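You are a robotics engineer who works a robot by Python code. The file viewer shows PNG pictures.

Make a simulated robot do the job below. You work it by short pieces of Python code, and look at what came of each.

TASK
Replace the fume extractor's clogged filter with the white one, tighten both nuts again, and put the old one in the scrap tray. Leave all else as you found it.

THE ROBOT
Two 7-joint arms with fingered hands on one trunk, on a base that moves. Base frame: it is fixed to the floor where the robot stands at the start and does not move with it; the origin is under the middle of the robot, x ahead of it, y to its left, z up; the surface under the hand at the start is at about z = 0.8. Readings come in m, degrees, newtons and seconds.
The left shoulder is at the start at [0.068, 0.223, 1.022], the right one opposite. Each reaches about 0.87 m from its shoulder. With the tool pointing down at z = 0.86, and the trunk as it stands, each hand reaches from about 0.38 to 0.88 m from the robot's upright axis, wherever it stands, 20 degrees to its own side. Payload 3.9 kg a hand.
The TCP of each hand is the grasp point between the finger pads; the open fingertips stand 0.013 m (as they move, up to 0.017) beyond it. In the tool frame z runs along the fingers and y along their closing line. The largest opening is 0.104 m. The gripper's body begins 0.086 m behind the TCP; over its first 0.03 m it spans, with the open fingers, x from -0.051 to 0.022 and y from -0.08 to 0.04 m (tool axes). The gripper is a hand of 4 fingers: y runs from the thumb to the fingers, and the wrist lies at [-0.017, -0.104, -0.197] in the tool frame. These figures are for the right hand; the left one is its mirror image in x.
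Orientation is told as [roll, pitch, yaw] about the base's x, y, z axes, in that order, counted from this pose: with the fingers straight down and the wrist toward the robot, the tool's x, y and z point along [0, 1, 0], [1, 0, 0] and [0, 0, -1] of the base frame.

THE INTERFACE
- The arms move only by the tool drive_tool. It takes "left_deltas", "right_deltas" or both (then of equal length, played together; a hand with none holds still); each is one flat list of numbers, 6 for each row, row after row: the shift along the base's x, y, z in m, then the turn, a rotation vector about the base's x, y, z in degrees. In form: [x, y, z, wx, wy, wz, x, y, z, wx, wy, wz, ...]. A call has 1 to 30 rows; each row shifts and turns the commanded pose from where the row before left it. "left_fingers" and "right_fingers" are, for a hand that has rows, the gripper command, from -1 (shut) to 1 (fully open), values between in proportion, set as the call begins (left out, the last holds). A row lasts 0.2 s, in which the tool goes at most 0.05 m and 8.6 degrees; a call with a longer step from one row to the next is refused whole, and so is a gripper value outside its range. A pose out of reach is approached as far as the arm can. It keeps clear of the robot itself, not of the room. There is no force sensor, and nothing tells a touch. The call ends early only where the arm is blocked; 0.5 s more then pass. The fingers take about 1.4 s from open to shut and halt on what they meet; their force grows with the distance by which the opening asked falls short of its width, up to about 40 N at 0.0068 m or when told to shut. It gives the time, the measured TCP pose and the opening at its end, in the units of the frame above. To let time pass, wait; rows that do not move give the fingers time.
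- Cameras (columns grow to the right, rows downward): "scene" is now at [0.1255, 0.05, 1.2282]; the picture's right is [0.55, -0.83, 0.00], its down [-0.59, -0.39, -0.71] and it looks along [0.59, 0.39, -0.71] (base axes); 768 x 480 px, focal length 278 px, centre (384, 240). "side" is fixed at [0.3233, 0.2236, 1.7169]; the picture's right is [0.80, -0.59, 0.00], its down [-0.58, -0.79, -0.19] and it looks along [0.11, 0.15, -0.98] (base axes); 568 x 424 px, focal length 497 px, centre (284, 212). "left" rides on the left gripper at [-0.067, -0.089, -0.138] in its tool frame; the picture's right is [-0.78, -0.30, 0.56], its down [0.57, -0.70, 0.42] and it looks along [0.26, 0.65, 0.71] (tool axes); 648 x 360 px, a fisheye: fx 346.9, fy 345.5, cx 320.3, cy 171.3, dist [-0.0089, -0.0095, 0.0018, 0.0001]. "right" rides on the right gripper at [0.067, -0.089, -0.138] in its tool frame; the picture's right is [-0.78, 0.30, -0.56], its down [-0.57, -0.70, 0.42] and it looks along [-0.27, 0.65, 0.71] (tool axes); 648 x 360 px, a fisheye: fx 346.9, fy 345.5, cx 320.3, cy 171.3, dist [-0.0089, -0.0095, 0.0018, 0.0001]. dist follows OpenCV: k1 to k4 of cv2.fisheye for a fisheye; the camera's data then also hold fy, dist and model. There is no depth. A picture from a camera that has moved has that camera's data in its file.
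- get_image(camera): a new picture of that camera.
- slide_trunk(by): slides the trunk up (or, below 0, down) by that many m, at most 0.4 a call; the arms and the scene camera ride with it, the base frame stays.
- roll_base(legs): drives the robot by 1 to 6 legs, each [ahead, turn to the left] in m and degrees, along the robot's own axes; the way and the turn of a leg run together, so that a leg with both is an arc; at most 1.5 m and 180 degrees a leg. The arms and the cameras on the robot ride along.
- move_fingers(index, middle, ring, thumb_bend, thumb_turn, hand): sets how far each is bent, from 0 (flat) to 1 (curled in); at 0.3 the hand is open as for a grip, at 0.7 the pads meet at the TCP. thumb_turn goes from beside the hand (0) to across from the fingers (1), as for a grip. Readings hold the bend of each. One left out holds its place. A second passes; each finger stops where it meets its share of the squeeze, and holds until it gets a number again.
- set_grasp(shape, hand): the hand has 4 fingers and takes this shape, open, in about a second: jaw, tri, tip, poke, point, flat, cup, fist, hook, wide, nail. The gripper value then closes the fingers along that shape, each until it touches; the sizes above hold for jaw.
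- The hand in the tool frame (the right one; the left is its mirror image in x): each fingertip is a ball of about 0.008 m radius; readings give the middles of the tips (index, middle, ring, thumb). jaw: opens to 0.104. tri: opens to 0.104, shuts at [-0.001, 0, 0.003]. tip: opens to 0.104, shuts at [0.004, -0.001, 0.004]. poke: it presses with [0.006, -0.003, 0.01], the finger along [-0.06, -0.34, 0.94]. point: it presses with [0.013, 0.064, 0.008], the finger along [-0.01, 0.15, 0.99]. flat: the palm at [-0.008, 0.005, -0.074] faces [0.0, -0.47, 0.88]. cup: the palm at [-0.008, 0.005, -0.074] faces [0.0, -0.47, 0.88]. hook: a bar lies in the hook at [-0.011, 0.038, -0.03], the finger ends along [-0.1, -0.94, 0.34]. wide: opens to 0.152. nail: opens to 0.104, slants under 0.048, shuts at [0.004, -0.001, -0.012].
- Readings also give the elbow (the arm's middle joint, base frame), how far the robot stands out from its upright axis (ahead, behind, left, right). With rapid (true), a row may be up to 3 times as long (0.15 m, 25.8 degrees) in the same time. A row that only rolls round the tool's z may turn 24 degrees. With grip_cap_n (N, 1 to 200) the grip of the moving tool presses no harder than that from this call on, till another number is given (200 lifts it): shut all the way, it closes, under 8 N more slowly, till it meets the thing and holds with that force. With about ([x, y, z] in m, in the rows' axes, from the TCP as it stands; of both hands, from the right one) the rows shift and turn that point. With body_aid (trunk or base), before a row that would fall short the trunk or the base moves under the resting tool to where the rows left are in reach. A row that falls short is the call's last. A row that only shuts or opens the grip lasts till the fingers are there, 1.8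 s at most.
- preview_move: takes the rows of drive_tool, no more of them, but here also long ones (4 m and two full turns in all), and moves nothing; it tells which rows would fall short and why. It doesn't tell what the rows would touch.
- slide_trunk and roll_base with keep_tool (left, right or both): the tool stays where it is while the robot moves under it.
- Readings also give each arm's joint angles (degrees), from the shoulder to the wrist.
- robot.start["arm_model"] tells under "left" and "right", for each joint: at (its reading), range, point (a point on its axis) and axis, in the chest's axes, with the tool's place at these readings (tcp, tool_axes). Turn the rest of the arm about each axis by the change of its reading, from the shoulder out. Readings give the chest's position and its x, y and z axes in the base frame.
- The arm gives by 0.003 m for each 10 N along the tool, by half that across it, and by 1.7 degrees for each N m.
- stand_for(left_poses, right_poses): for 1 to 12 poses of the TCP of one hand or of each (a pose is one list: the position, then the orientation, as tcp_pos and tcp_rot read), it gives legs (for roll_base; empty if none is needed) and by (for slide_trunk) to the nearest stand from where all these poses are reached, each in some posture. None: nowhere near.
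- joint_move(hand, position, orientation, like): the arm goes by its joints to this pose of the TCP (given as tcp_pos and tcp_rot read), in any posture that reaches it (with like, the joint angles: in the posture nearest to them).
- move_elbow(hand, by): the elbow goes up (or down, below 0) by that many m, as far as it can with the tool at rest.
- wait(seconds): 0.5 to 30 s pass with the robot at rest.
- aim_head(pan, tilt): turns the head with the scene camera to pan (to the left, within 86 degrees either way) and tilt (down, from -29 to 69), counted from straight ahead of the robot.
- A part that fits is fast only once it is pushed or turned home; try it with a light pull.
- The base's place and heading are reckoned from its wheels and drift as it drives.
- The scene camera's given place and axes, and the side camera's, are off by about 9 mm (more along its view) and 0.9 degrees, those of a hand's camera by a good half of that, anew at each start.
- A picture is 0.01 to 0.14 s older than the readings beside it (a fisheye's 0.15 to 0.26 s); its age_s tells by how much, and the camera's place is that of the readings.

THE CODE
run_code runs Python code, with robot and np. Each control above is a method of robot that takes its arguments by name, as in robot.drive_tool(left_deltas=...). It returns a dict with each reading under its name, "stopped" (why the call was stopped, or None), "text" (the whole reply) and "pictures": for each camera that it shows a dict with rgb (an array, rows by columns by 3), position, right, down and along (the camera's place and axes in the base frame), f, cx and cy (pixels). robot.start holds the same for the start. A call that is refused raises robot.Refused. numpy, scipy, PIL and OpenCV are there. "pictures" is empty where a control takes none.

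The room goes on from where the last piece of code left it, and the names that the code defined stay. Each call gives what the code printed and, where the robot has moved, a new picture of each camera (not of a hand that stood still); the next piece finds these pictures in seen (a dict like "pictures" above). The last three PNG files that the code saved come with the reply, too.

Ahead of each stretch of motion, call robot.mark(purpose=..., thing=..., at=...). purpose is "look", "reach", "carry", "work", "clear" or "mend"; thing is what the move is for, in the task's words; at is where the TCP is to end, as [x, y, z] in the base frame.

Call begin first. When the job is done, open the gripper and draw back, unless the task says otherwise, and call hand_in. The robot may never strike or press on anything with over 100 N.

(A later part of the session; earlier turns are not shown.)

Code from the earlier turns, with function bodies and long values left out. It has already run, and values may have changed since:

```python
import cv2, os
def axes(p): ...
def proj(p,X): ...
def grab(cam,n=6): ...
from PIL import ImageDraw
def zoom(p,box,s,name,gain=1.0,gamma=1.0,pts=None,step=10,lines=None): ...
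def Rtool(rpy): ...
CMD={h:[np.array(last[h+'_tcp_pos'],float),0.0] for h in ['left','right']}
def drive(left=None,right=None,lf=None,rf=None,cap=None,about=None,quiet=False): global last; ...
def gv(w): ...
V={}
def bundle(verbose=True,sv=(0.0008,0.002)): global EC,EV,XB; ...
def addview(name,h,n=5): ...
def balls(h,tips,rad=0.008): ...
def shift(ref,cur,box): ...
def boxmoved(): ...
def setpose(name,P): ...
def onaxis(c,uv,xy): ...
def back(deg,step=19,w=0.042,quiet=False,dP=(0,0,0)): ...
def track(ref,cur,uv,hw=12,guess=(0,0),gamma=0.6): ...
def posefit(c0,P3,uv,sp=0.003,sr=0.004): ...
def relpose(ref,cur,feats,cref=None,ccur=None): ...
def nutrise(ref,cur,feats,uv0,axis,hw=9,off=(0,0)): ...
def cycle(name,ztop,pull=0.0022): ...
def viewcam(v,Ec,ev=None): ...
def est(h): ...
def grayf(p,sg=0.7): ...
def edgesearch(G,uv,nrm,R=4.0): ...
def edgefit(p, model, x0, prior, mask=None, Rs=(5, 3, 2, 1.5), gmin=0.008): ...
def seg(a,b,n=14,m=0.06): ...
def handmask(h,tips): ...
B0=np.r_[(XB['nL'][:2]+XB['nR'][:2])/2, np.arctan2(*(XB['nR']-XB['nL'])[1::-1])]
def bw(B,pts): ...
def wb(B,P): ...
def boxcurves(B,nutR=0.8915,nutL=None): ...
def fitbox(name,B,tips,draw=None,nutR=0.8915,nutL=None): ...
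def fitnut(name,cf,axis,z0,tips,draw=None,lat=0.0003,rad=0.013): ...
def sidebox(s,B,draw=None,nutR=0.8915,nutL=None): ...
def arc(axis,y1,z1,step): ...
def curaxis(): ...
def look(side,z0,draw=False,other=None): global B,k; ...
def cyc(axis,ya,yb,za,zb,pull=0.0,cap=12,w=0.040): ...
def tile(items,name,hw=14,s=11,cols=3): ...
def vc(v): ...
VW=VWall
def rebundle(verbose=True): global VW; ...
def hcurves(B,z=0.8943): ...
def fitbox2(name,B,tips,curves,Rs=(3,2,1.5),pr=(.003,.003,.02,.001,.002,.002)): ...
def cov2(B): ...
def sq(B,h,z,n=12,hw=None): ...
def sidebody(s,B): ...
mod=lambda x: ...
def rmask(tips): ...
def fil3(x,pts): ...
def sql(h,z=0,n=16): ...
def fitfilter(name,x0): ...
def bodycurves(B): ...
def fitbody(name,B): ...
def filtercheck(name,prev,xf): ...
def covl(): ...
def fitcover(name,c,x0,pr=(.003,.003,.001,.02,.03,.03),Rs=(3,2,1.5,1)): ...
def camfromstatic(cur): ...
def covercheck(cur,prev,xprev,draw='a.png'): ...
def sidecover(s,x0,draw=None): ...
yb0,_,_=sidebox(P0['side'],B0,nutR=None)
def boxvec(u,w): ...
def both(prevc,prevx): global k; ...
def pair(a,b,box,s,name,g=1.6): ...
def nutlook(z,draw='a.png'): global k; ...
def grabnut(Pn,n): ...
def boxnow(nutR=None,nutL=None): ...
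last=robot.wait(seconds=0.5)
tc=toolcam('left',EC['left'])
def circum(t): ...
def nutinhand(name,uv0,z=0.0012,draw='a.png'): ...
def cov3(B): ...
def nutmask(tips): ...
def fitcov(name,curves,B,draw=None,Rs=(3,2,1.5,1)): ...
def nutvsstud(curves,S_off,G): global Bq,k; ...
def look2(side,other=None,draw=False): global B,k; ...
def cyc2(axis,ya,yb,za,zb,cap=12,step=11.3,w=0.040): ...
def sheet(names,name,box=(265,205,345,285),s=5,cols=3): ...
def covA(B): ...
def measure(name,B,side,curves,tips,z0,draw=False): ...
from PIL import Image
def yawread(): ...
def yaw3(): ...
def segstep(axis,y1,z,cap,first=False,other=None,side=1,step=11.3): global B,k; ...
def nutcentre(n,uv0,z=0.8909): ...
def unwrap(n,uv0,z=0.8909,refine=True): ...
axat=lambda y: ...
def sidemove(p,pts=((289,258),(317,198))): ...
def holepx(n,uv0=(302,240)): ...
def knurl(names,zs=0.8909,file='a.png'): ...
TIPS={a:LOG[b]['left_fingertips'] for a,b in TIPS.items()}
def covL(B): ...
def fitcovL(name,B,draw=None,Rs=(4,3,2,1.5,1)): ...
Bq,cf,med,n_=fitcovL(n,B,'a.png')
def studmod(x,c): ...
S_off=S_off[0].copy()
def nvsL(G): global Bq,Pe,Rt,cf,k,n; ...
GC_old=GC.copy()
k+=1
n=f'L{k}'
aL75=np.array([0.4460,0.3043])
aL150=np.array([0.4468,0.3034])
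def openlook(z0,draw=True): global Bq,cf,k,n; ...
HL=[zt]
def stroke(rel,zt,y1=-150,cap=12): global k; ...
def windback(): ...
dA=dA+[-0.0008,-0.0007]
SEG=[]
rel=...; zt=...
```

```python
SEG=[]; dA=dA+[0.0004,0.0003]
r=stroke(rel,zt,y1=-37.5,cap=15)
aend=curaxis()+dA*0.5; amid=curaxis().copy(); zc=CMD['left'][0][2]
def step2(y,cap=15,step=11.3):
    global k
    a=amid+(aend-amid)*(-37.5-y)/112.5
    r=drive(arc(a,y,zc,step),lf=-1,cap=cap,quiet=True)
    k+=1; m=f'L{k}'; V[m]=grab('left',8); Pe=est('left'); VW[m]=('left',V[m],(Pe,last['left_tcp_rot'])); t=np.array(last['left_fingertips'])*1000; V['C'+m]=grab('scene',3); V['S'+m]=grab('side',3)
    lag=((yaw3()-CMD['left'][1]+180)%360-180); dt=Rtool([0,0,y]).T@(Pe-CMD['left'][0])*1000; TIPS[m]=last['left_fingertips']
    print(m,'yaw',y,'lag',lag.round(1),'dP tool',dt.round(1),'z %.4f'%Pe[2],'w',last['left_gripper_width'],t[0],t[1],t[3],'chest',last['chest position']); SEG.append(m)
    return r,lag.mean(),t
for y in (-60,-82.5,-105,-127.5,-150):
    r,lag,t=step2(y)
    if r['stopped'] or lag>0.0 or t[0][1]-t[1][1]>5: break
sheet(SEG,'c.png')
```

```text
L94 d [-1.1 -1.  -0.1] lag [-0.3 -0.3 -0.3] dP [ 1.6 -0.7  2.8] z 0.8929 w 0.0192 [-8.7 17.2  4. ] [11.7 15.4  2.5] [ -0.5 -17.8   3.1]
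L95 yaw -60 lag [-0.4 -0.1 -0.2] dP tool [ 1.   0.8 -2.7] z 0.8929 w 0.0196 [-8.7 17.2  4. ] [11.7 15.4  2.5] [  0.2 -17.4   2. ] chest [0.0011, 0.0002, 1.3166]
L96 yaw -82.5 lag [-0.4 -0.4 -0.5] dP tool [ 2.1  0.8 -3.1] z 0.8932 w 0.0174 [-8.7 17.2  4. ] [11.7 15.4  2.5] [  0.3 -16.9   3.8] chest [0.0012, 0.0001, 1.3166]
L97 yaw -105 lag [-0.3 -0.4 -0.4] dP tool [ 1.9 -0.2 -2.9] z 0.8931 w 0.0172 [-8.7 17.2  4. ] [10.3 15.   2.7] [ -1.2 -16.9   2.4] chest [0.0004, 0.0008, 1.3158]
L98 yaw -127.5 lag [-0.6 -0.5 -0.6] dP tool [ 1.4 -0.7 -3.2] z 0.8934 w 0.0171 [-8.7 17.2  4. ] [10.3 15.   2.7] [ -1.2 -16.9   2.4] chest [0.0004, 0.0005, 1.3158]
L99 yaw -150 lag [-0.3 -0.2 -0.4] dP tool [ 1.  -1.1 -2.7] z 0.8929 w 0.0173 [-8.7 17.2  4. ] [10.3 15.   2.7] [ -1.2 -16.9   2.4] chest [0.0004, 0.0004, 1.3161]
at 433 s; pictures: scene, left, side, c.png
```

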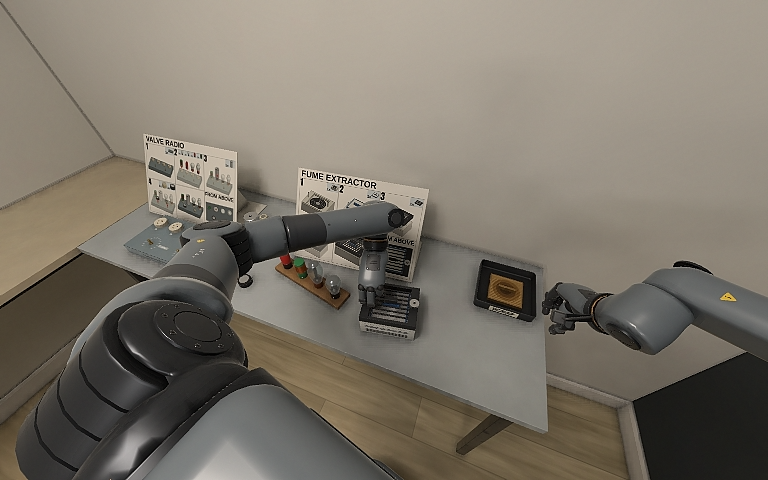

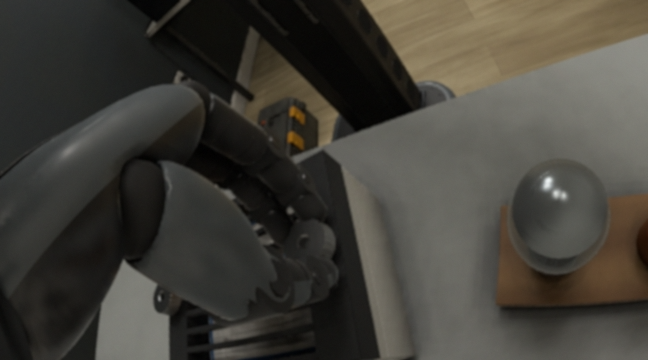

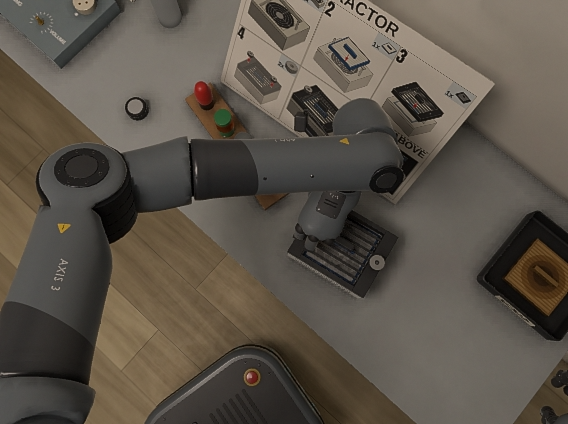

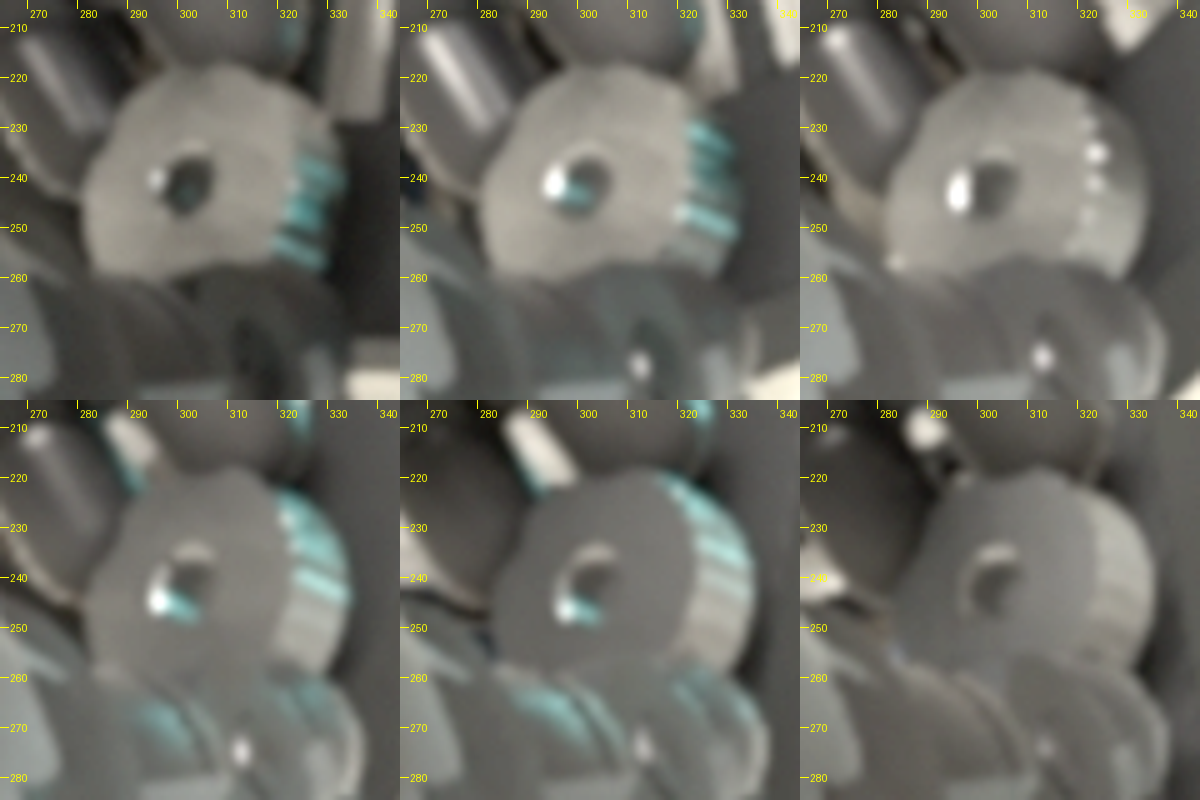

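```python
SEG=[]
a=amid+(aend-amid)*(-37.5+15)/112.5
r=drive(np.r_[np.zeros((1,6)),arc(a,-15,zc+0.0003,19)],lf=gv(0.040),quiet=True)
print('open',yaw3()+15,(est('left')-CMD['left'][0])*1000,est('left'))
Pn,n,uv=nutlook(0.8912)
```

```text
open [ 0.      0.0967 -0.025 ] [ 0.7023 -1.3215  3.8172] [0.449  0.3035 0.8943]
L100 cmd [0.4483 0.3049 0.8905] read [0.45, 0.3043, 0.8952] cam [0.4477 0.303  0.8938] fk [0.4494 0.3033 0.8939]
nut px [297.9861 241.7667] at [0.453  0.3063 0.8912] in tool [0.0037 0.0032 0.0031] 0.25910096929010884 58
at 436 s; pictures: scene, left, side, a.png
```

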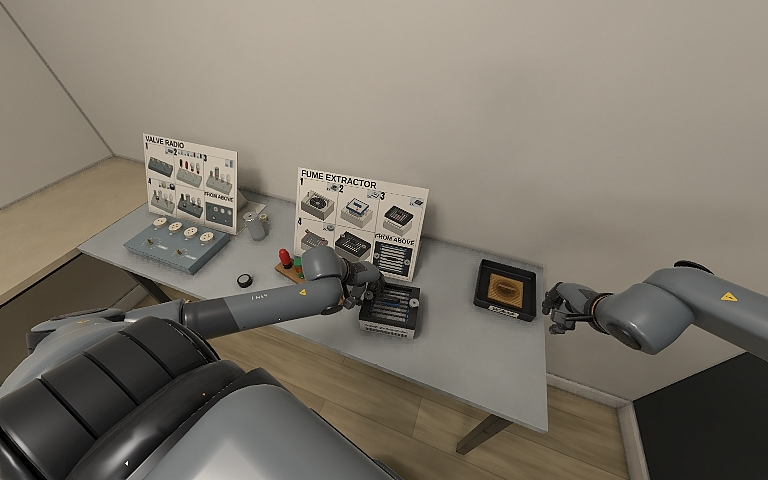

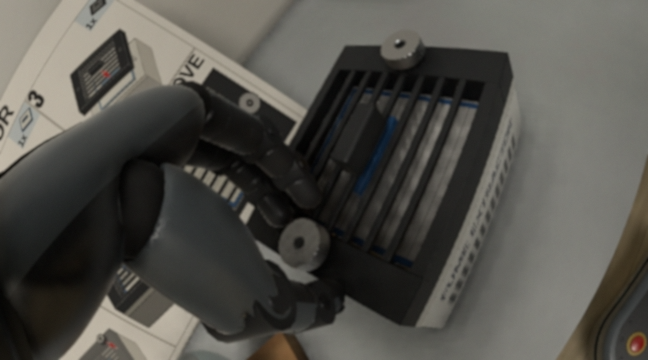

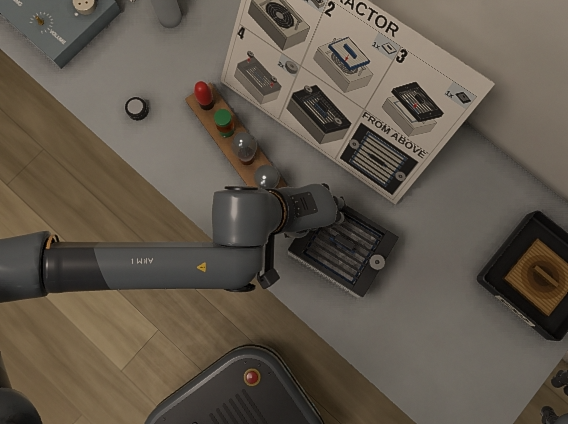

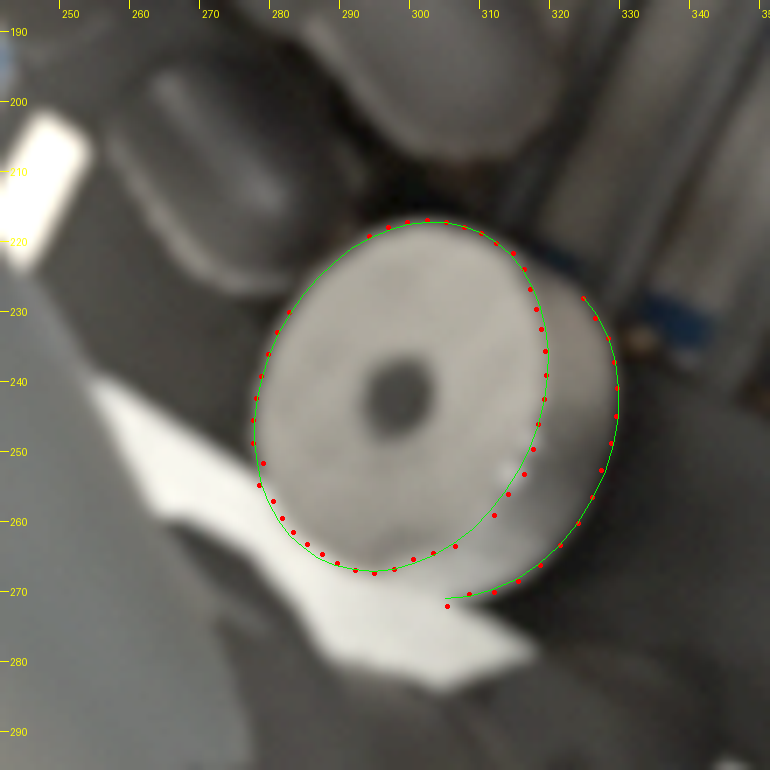

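```python
for m in ['L95','L96','L97','L98','L99']:
    print(m,(VW[m][2][0]+Rtool(VW[m][2][1])@np.array([0.0012,0.0012,0]))[:2])
d=Rtool([0,0,-15])@np.array([0.0021,0.0017,0]); d[2]=-0.0010
drive([[*d,0,0,0],[0]*6],lf=-1,cap=15,quiet=True)
print('closed',yaw3()+15,(est('left')-CMD['left'][0])*1000,est('left'),last['left_fingertips'],'axis',curaxis(),'old',amid,aend)
amid=curaxis().copy(); aend=amid+[0,-0.0004]; zc=CMD['left'][0][2]
SEG=[]
for y in (-37.5,-60,-82.5):
    r,lag,t=step2(y)
    if r['stopped'] or lag>0.3 or t[0][1]-t[1][1]>5: break
sheet(SEG,'c.png')
```

```text
L95 [0.4514 0.3051]
L96 [0.4524 0.3045]
L97 [0.4521 0.3044]
L98 [0.4517 0.3041]
L99 [0.4516 0.3039]
closed [-0.1    -0.0529 -0.186 ] [ 1.0852 -1.0036  4.1627] [0.4516 0.3054 0.8936] [[-0.0087, 0.0183, 0.0035], [0.0117, 0.0179, 0.0034], [0.0294, -0.0068, -0.0537], [-0.0015, -0.0222, 0.0032]] axis [0.4519 0.3069] old [0.4497 0.3052] [0.4499 0.3045]
L101 yaw -37.5 lag [-0.3 -0.2 -0.3] dP tool [-1.3  1.1 -2.6] z 0.8921 w 0.0196 [-8.7 16.9  3.9] [11.4 17.7  3.7] [ -0.5 -16.5   2.2] chest [0.0003, 0.0, 1.3171]
L102 yaw -60 lag [-0.3 -0.1 -0.2] dP tool [-0.7  1.1 -3.1] z 0.8926 w 0.0192 [-7.8 15.8  4.2] [11.4 17.7  3.7] [  0.1 -17.3   2.1] chest [0.0009, 0.0001, 1.3165]
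L103 yaw -82.5 lag [-0.3 -0.  -0.2] dP tool [-0.1  0.8 -2.9] z 0.8924 w 0.0198 [-7.8 15.8  4.2] [10.8 15.7  3. ] [  0.1 -17.3   2.1] chest [0.0006, -0.0, 1.3165]
at 440 s; pictures: scene, left, side, c.png
```

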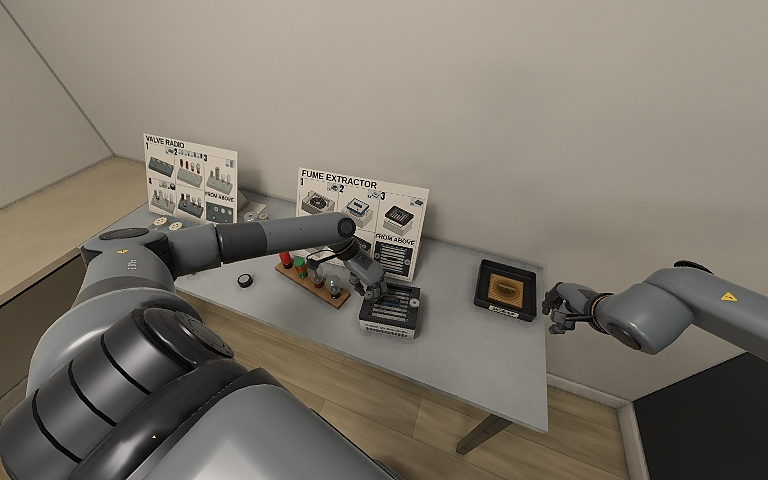

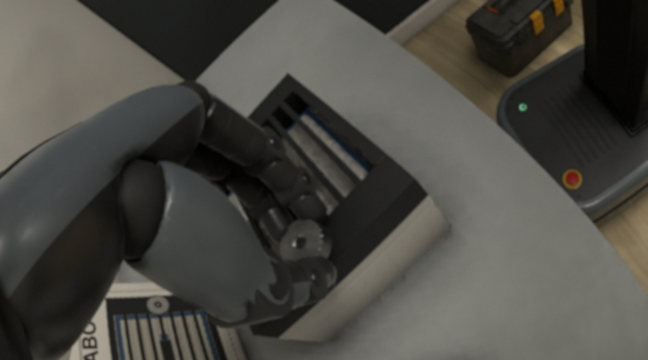

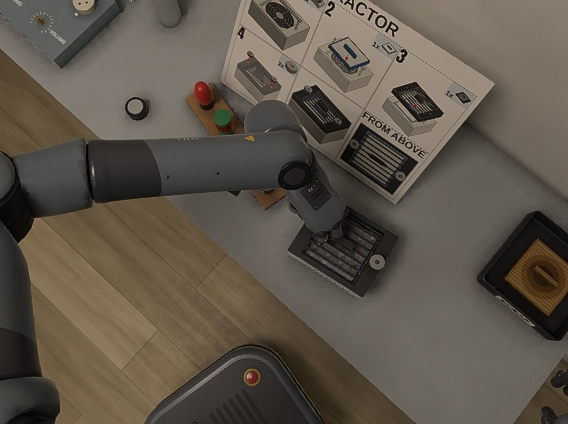

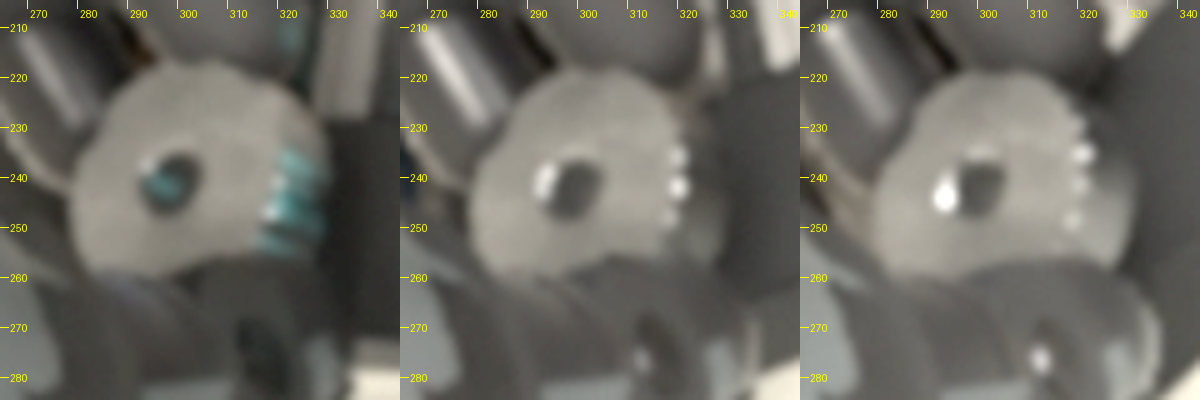

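```python
for y in (-105,-127.5,-150):
    r,lag,t=step2(y)
    if r['stopped'] or lag>0.1 or t[0][1]-t[1][1]>4: break
sheet(SEG,'c.png')
```

```text
L104 yaw -105 lag [-0.1  0.  -0.1] dP tool [ 1.5  0.2 -3.4] z 0.8929 w 0.0191 [-8.2 15.9  4.1] [10.8 15.7  3. ] [  0.1 -17.3   2.1] chest [0.0011, -0.0004, 1.3165]
L105 yaw -127.5 lag [0.2 0.1 0.1] dP tool [ 2.4 -0.7 -3.3] z 0.8928 w 0.0191 [-8.2 15.9  4.1] [10.8 15.7  3. ] [ -1.2 -17.4   2.1] chest [0.0013, -0.0004, 1.3165]
at 442 s; pictures: scene, left, side, c.png
```

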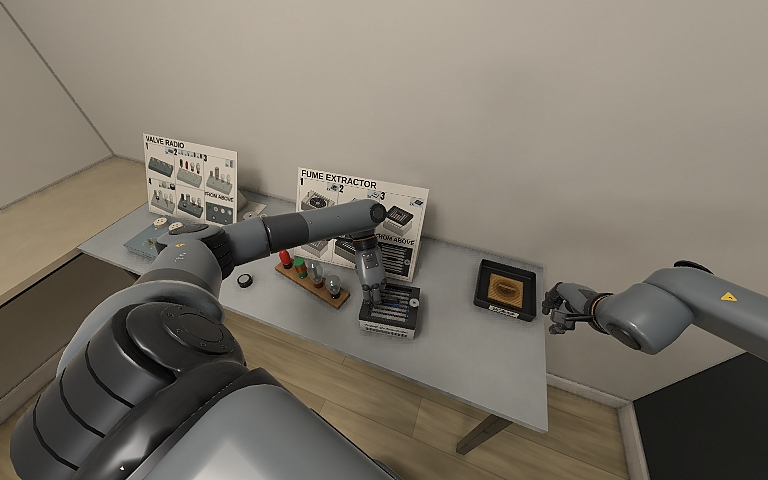

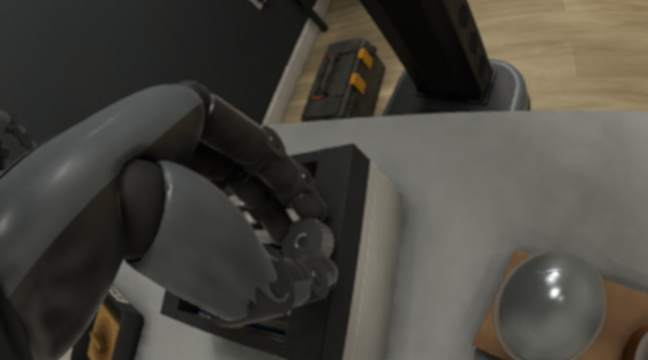

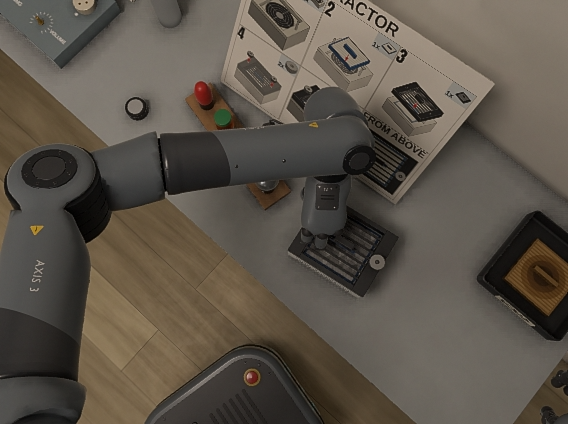

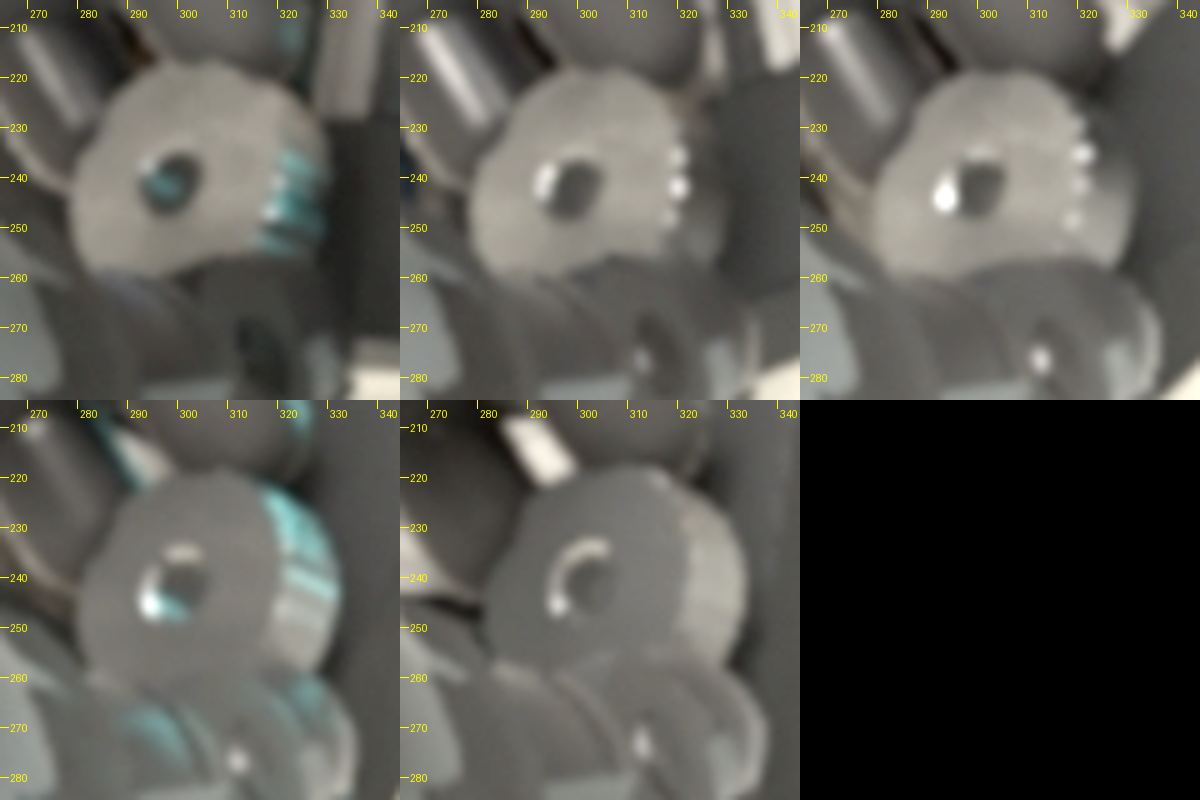

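```python
r,lag,t=step2(-150)
def rim(names,file='a.png',cols=None):
    tl=[]
    for m in names:
        I=V[m]['rgb'].astype(np.float32).mean(2); H=cv2.GaussianBlur(I,(0,0),0.6)/cv2.GaussianBlur(I,(0,0),2.2)-1
        a=np.clip(128+H[212:268,290:342]*1600,0,255).astype(np.uint8); im=Image.fromarray(a).resize((52*7,56*7),Image.BICUBIC).convert('RGB'); d=ImageDraw.Draw(im); d.text((4,4),m+' %.0f'%VW[m][2][1][2],fill=(255,255,0))
        for v in range(215,268,5): d.line([0,(v-212+.5)*7,8,(v-212+.5)*7],fill=(255,255,0)); d.text((10,(v-212+.5)*7-5),str(v),fill=(255,255,0))
        tl.append(np.array(im))
    cols=cols or len(tl)
    while len(tl)%cols: tl.append(np.zeros_like(tl[0]))
    Image.fromarray(np.vstack([np.hstack(tl[i:i+cols]) for i in range(0,len(tl),cols)])).save(file)
rim(['L96','L97','L98','L99','L103','L104','L105','L106'],cols=4)
sheet(['L97','L98','L99','L104','L105','L106'],'c.png')
```

```text
L106 yaw -150 lag [0.  0.1 0.1] dP tool [-0.  -0.8 -3.1] z 0.8925 w 0.0197 [-8.1 16.5  2.5] [10.8 15.7  3. ] [ -1.7 -17.4   2.2] chest [0.0008, 0.0003, 1.3165]
at 443 s; pictures: scene, left, side, a.png, c.png
```

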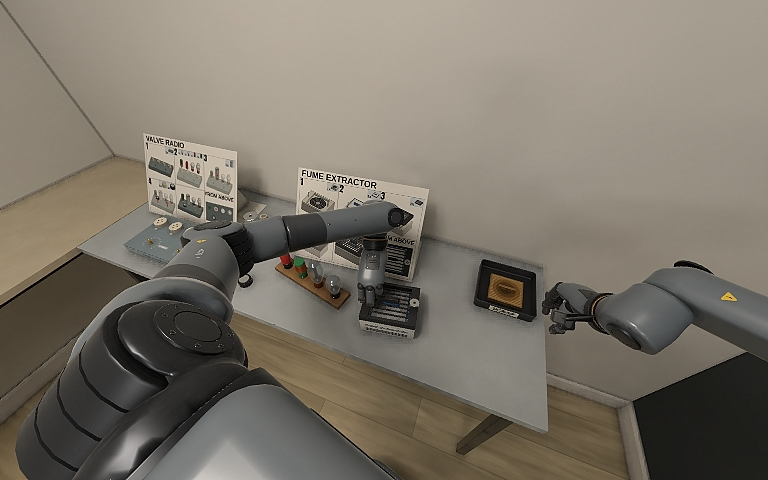

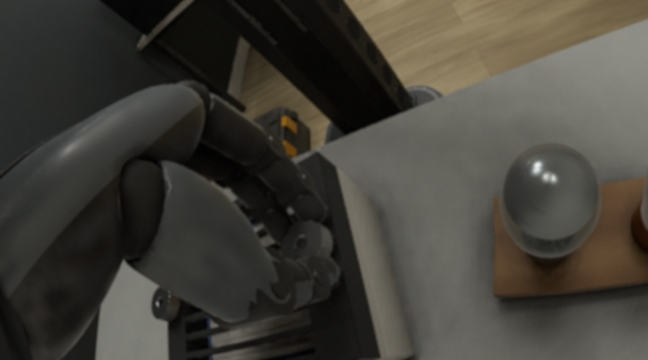

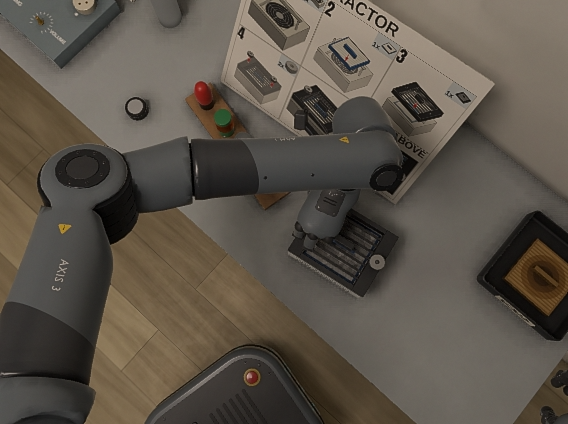

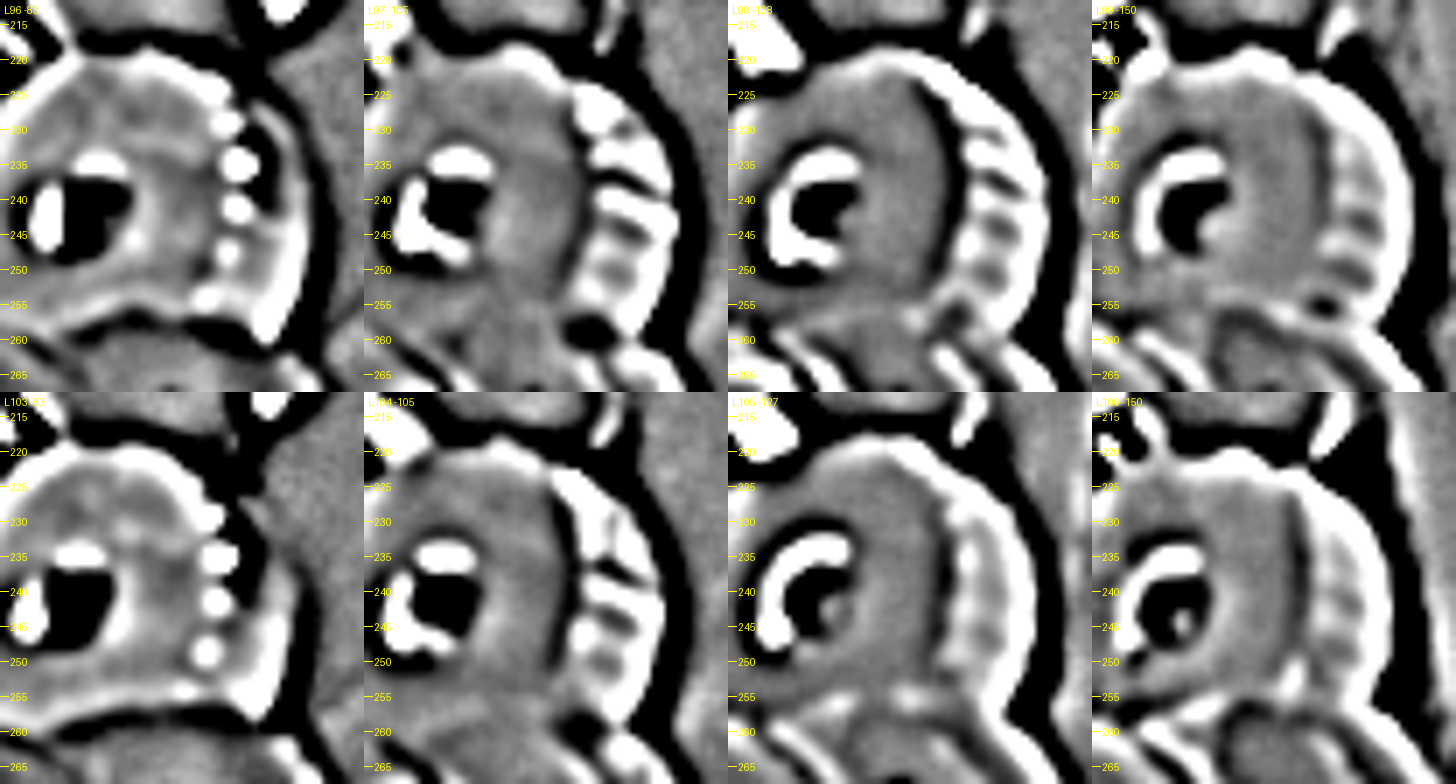

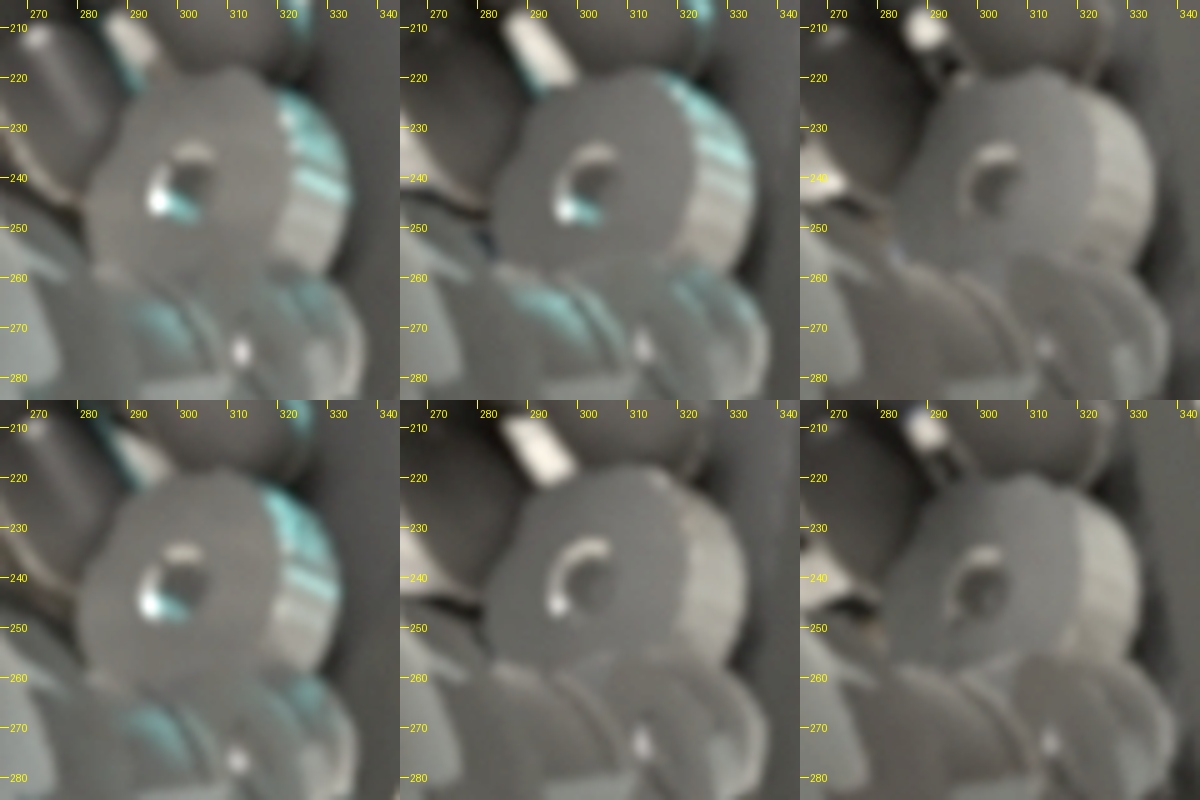

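```python
def sidefit(s):
    Bq_,med,nn=sidebox(s,Bq+yb0-B0,None,nutR=0.8915,nutL=None); return B0+Bq_-yb0
for m in ['L99','L103','L104','L105','L106']:
    ref=V['SL103']; print(m,sidemove(V['S'+m],pts=((377,262),(362,296),(398,237))))
a=amid+(aend-amid)*(-37.5+15)/112.5
r=drive(np.r_[np.zeros((1,6)),arc(a,-15,zc+0.0003,19)],lf=gv(0.040),quiet=True)
print('open',yaw3()+15,(est('left')-CMD['left'][0])*1000,est('left'))
Pn,n,uv=nutlook(0.8910)
```

```text
L99 [(0.0, 0.5, 0.99), (0.5, 0.75, 0.99), (-0.25, 0.25, 1.0)]
L103 [(0.0, 0.0, 1.0), (0.0, 0.0, 1.0), (0.0, 0.0, 1.0)]
L104 [(0.0, 0.0, 1.0), (0.0, 0.0, 1.0), (0.0, 0.0, 1.0)]
L105 [(0.0, 0.0, 1.0), (0.0, 0.0, 1.0), (0.0, 0.0, 1.0)]
L106 [(0.0, 0.0, 0.99), (0.0, 0.0, 1.0), (0.0, 0.0, 1.0)]
open [-0.2    -0.2147 -0.2342] [ 1.4127 -2.0374  3.8882] [0.4519 0.3045 0.8937]
L107 cmd [0.4505 0.3065 0.8898] read [0.4519, 0.3051, 0.8939] cam [0.4513 0.3036 0.8934] fk [0.4526 0.3048 0.8937]
nut px [299.4113 240.4501] at [0.4555 0.3061 0.891 ] in tool [0.0025 0.0031 0.0026] 0.2343923653135755 59
at 446 s; pictures: scene, left, side, a.png
```

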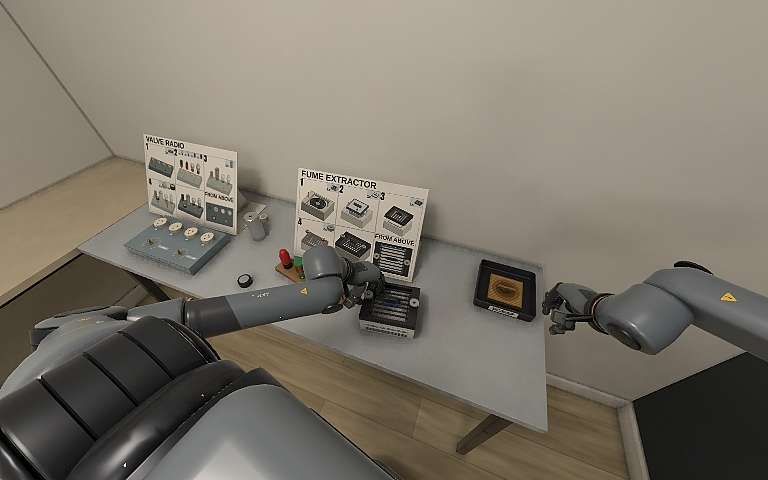

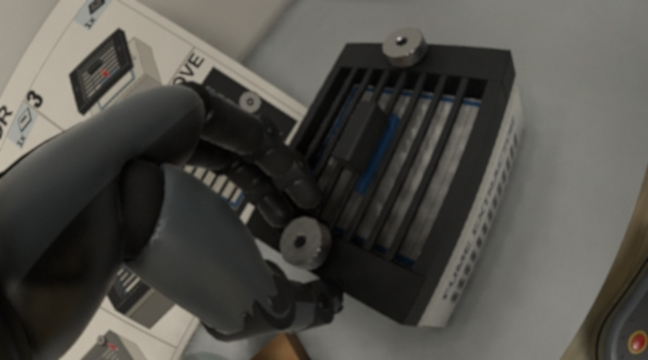

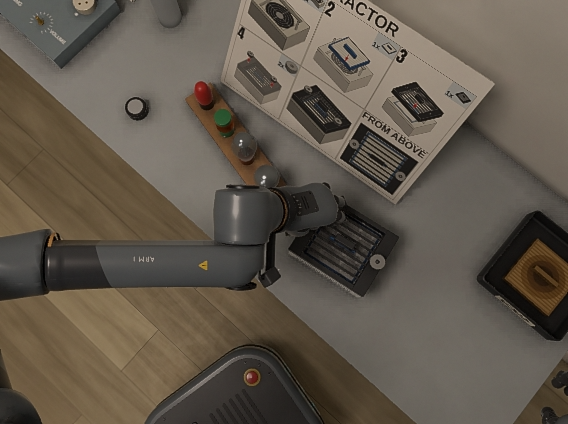

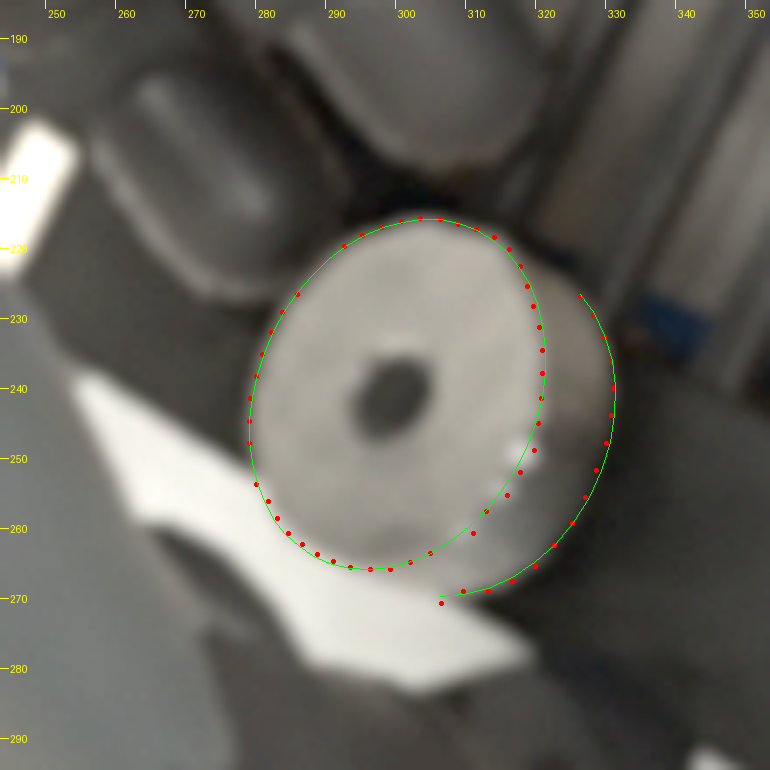

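```python
d=Rtool([0,0,-15])@np.array([0.0003,0.0015,0]); d[2]=-0.0008
drive([[*d,0,0,0],[0]*6],lf=-1,cap=21,quiet=True)
k+=1; m=f'L{k}'; addview(m,'left',8); SEG=[m]
print('closed',yaw3()+15,(est('left')-CMD['left'][0])*1000,est('left'),last['left_fingertips'])
amid=curaxis().copy(); aend=amid+[0,-0.0004]; zc=CMD['left'][0][2]; ref=grab('side',4)
for y in (-37.5,-60):
    r,lag,t=step2(y,cap=21); sm=sidemove(V['S'+SEG[-1]],pts=((377,262),(362,296),(398,237))); print('   ',sm)
    if r['stopped'] or t[0][1]-t[1][1]>4 or any(s>0.9 and np.hypot(a_,b_)>1.5 for a_,b_,s in sm): break
sheet(SEG+['L100','L101','L102'],'c.png'); rim(SEG+['L100','L101','L102'],cols=3)
```

```text
L108 cmd [0.4521 0.3064 0.889 ] read [0.4542, 0.3044, 0.8926] cam [0.453  0.3044 0.8923] fk [0.4542 0.3047 0.8928]
closed [-0.2    -0.2028 -0.3642] [ 1.7376 -1.906   3.5642] [0.4538 0.3045 0.8925] [[-0.0077, 0.0183, 0.0044], [0.0111, 0.0171, 0.0044], [0.0297, -0.0069, -0.0546], [-0.0009, -0.0186, 0.0031]]
L109 yaw -37.5 lag [-0.4 -0.2 -0.3] dP tool [-3.6  1.  -2.6] z 0.8916 w 0.0088 [-8.2  8.9  3.1] [10.8 14.4  4.1] [ -4.1 -11.1   1.6] chest [-0.0006, -0.0003, 1.317]
    [(0.25, 0.0, 0.98), (0.0, 0.0, 1.0), (0.0, 0.0, 1.0)]
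left cmd [0.4521 0.3075 0.889 ] -60.0 meas [0.4486, 0.3002, 0.891] [-0.1, 0.2, -57.4] w 0.0044 bend [0.71, 0.7, 1.0, 0.72, 1.0] 
    tips [[-0.0074, 0.0068, 0.004], [0.0106, 0.0097, 0.0033], [0.0301, -0.0055, -0.063], [-0.0015, 0.002, -0.002]] q [5, 79, -35, 114, 89, -36, -38]
STOPPED stopped in row 2 (left hand): the arm was blocked; the commanded pose is now the measured one time_s: 449.5
left_tcp_pos: [0.4486, 0.3002, 0.891]
left_tcp_rot: [-0.1, 0.2, -57.4]
left_gripper_width: 0.0044
left_shape: tri
left_bend: [0.71, 0.7, 1.0, 0.72, 1.0]
left_fingertips: [[-0.0074, 0.0068, 0.004], [0.0106, 0.0097, 0.0033], [0.0301, -0.0055, -0.063], [-0.0015, 0.002, -0.002]]
left_joint angles: [5.1, 78.7, -35.1, 114.3, 89.3, -36.1, -37.7]
left_elbow: [0.1099, 0.5012, 1.2478]
right_tcp_pos: [0.561, -0.1025, 1.0008]
right_tcp_rot: [0.1, 0.1, 18.1]
right_gripper_width: 0.0259
right_shape: tri
right_bend: [0.6, 0.6, 0.95, 0.6, 1.0]
right_fingertips: [[0.0094, 0.0204, 0.0043], [-0.011
L110 yaw -60 lag [2.6 2.9 2.8] dP tool [-6.5  3.9 -1.5] z 0.8905 w 0.0044 [-7.4  6.8  4. ] [10.6  9.7  3.3] [-1.5  2.  -2. ] chest [-0.0001, -0.0004, 1.3171]
    [(-3.5, -0.25, 0.97), (-6.25, -2.0, 0.99), (-1.25, 1.0, 0.99)]
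at 449 s; pictures: scene, left, side, c.png, a.png
```

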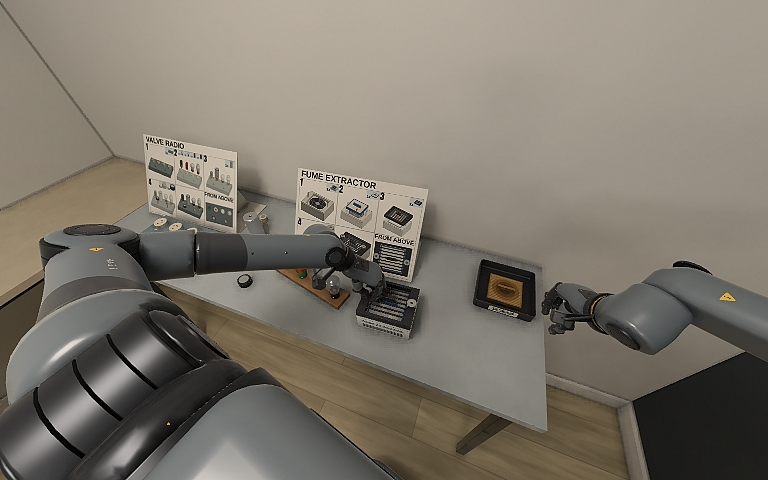

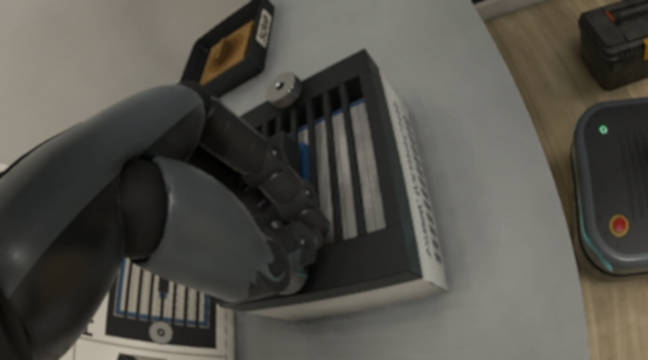

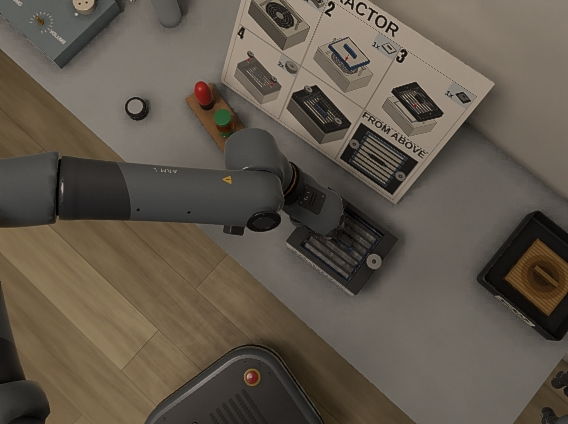

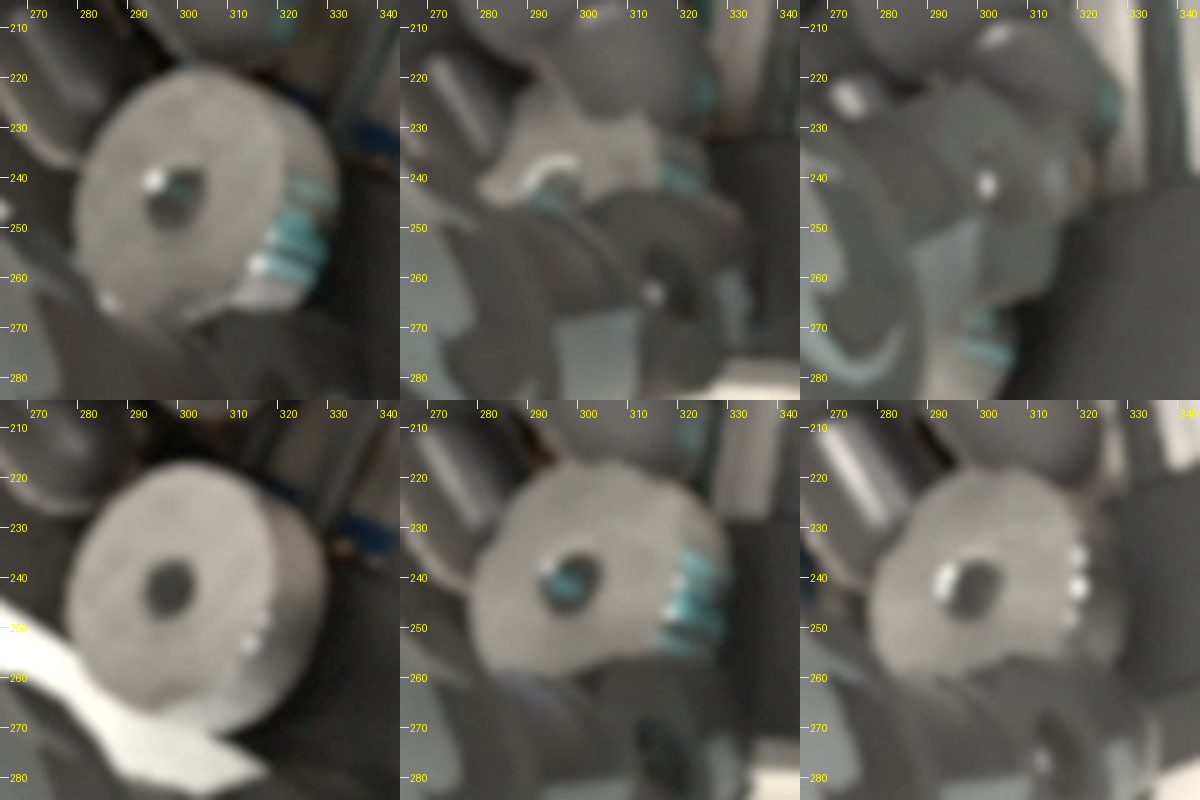

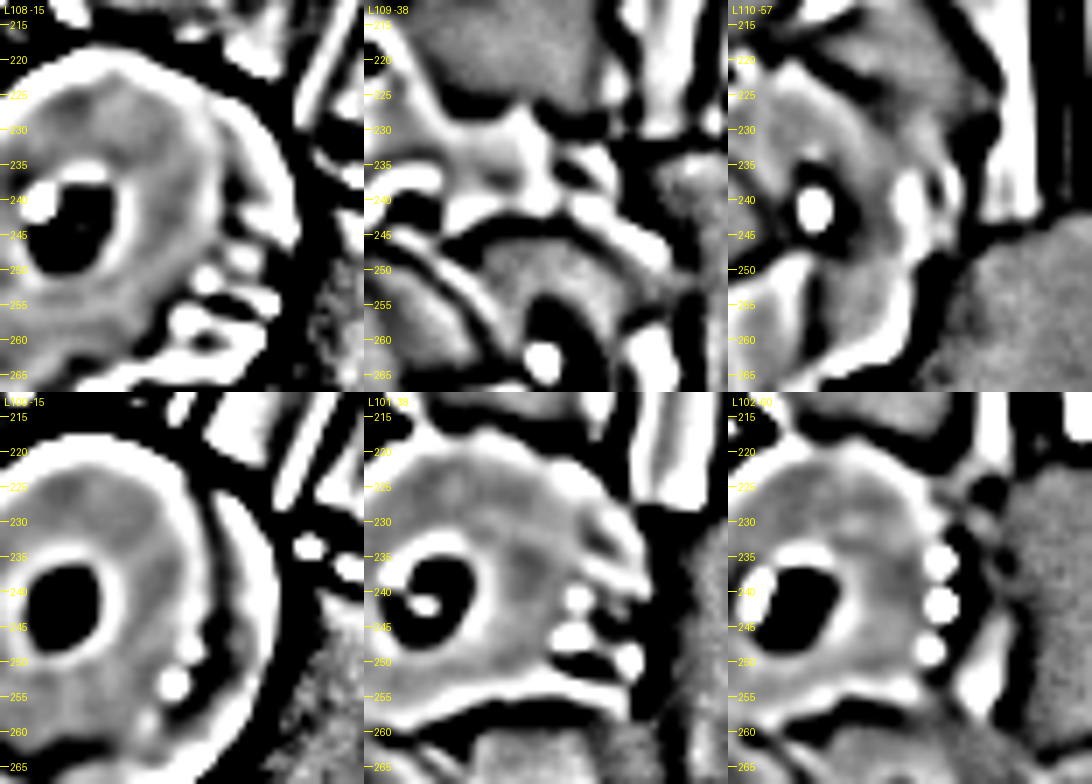

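```python
print(last['text'][:1500])
tl=[]
for m in ['L108','L109','L110']:
    tips=TIPS.get(m) or [[-0.0077, 0.0183, 0.0044], [0.0111, 0.0171, 0.0044], [0.0297, -0.0069, -0.0546], [-0.0009, -0.0186, 0.0031]]
    zoom(V[m],(240,190,350,300),5.5,'t.png',2.2,0.75,step=10,lines=balls('left',[tips[i] for i in (0,1,3)],0.008)); tl.append(np.array(Image.open('t.png')))
Image.fromarray(np.hstack(tl)).save('a.png')
s=grab('side',8)
Bg=np.array([0.468,0.2485,np.radians(-71.5)])
c=viewcam('L110',EC)
Bn,cf_,med,n_=fitbox('L110',Bg,last['left_fingertips'],draw=None,nutR=0.8909); print(Bn,np.degrees(Bn[2]),med,n_)
SLn=bw(Bn,np.r_[S_off[:2],0.891])[0]; Pe=VW['L110'][2][0]; print('left nut',SLn,'in tool',Rtool(last['left_tcp_rot']).T@(SLn-Pe))
zoom(V['L110'],(160,20,520,340),3,'b.png',2.0,0.7,lines=[proj(cf_,l) for l in boxcurves(Bn,0.8909,0.891)],step=20)
p=grab('scene',8); zoom(p,(330,255,430,350),9,'c.png',1.8,0.75)
```

```text
time_s: 449.5
left_tcp_pos: [0.4486, 0.3002, 0.891]
left_tcp_rot: [-0.1, 0.2, -57.4]
left_gripper_width: 0.0044
left_shape: tri
left_bend: [0.71, 0.7, 1.0, 0.72, 1.0]
left_fingertips: [[-0.0074, 0.0068, 0.004], [0.0106, 0.0097, 0.0033], [0.0301, -0.0055, -0.063], [-0.0015, 0.002, -0.002]]
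left_joint angles: [5.1, 78.7, -35.1, 114.3, 89.3, -36.1, -37.7]
left_elbow: [0.1099, 0.5012, 1.2478]
right_tcp_pos: [0.561, -0.1025, 1.0008]
right_tcp_rot: [0.1, 0.1, 18.1]
right_gripper_width: 0.0259
right_shape: tri
right_bend: [0.6, 0.6, 0.95, 0.6, 1.0]
right_fingertips: [[0.0094, 0.0204, 0.0043], [-0.0118, 0.0204, 0.0042], [-0.0299, -0.0071, -0.0541], [0.0008, -0.0229, 0.0041]]
right_joint angles: [76.9, 64.0, -88.1, 102.9, -121.5, 43.4, -126.2]
right_elbow: [0.3026, -0.4152, 1.3416]
left joints allow a turn about the tool's z of: [170.0, -170.0]
trunk travel left (down, up): [-0.771, 0.169]
robot x, y, heading: [0.0009, -0.0027, 0.2]
stands out: [0.624, 0.235, 0.573, 0.492]
chest position: [-0.0001, -0.0004, 1.3171]
chest axes: [[1.0, -0.0008, -0.0003], [0.0008, 1.0, 0.0012], [0.0003, -0.0012, 1.0]]
head pan, tilt: [33.5, 45.1]
stopped in row 2 (left hand): the arm was blocked; the commanded pose is now the measured one
[ 0.474   0.2447 -1.2346] -70.73820146298556 0.604838427561066 41
left nut [0.4544 0.3051 0.891 ] in tool [ 0.0073 -0.0004 -0.0005]
at 449 s; pictures: a.png, b.png, c.png
```

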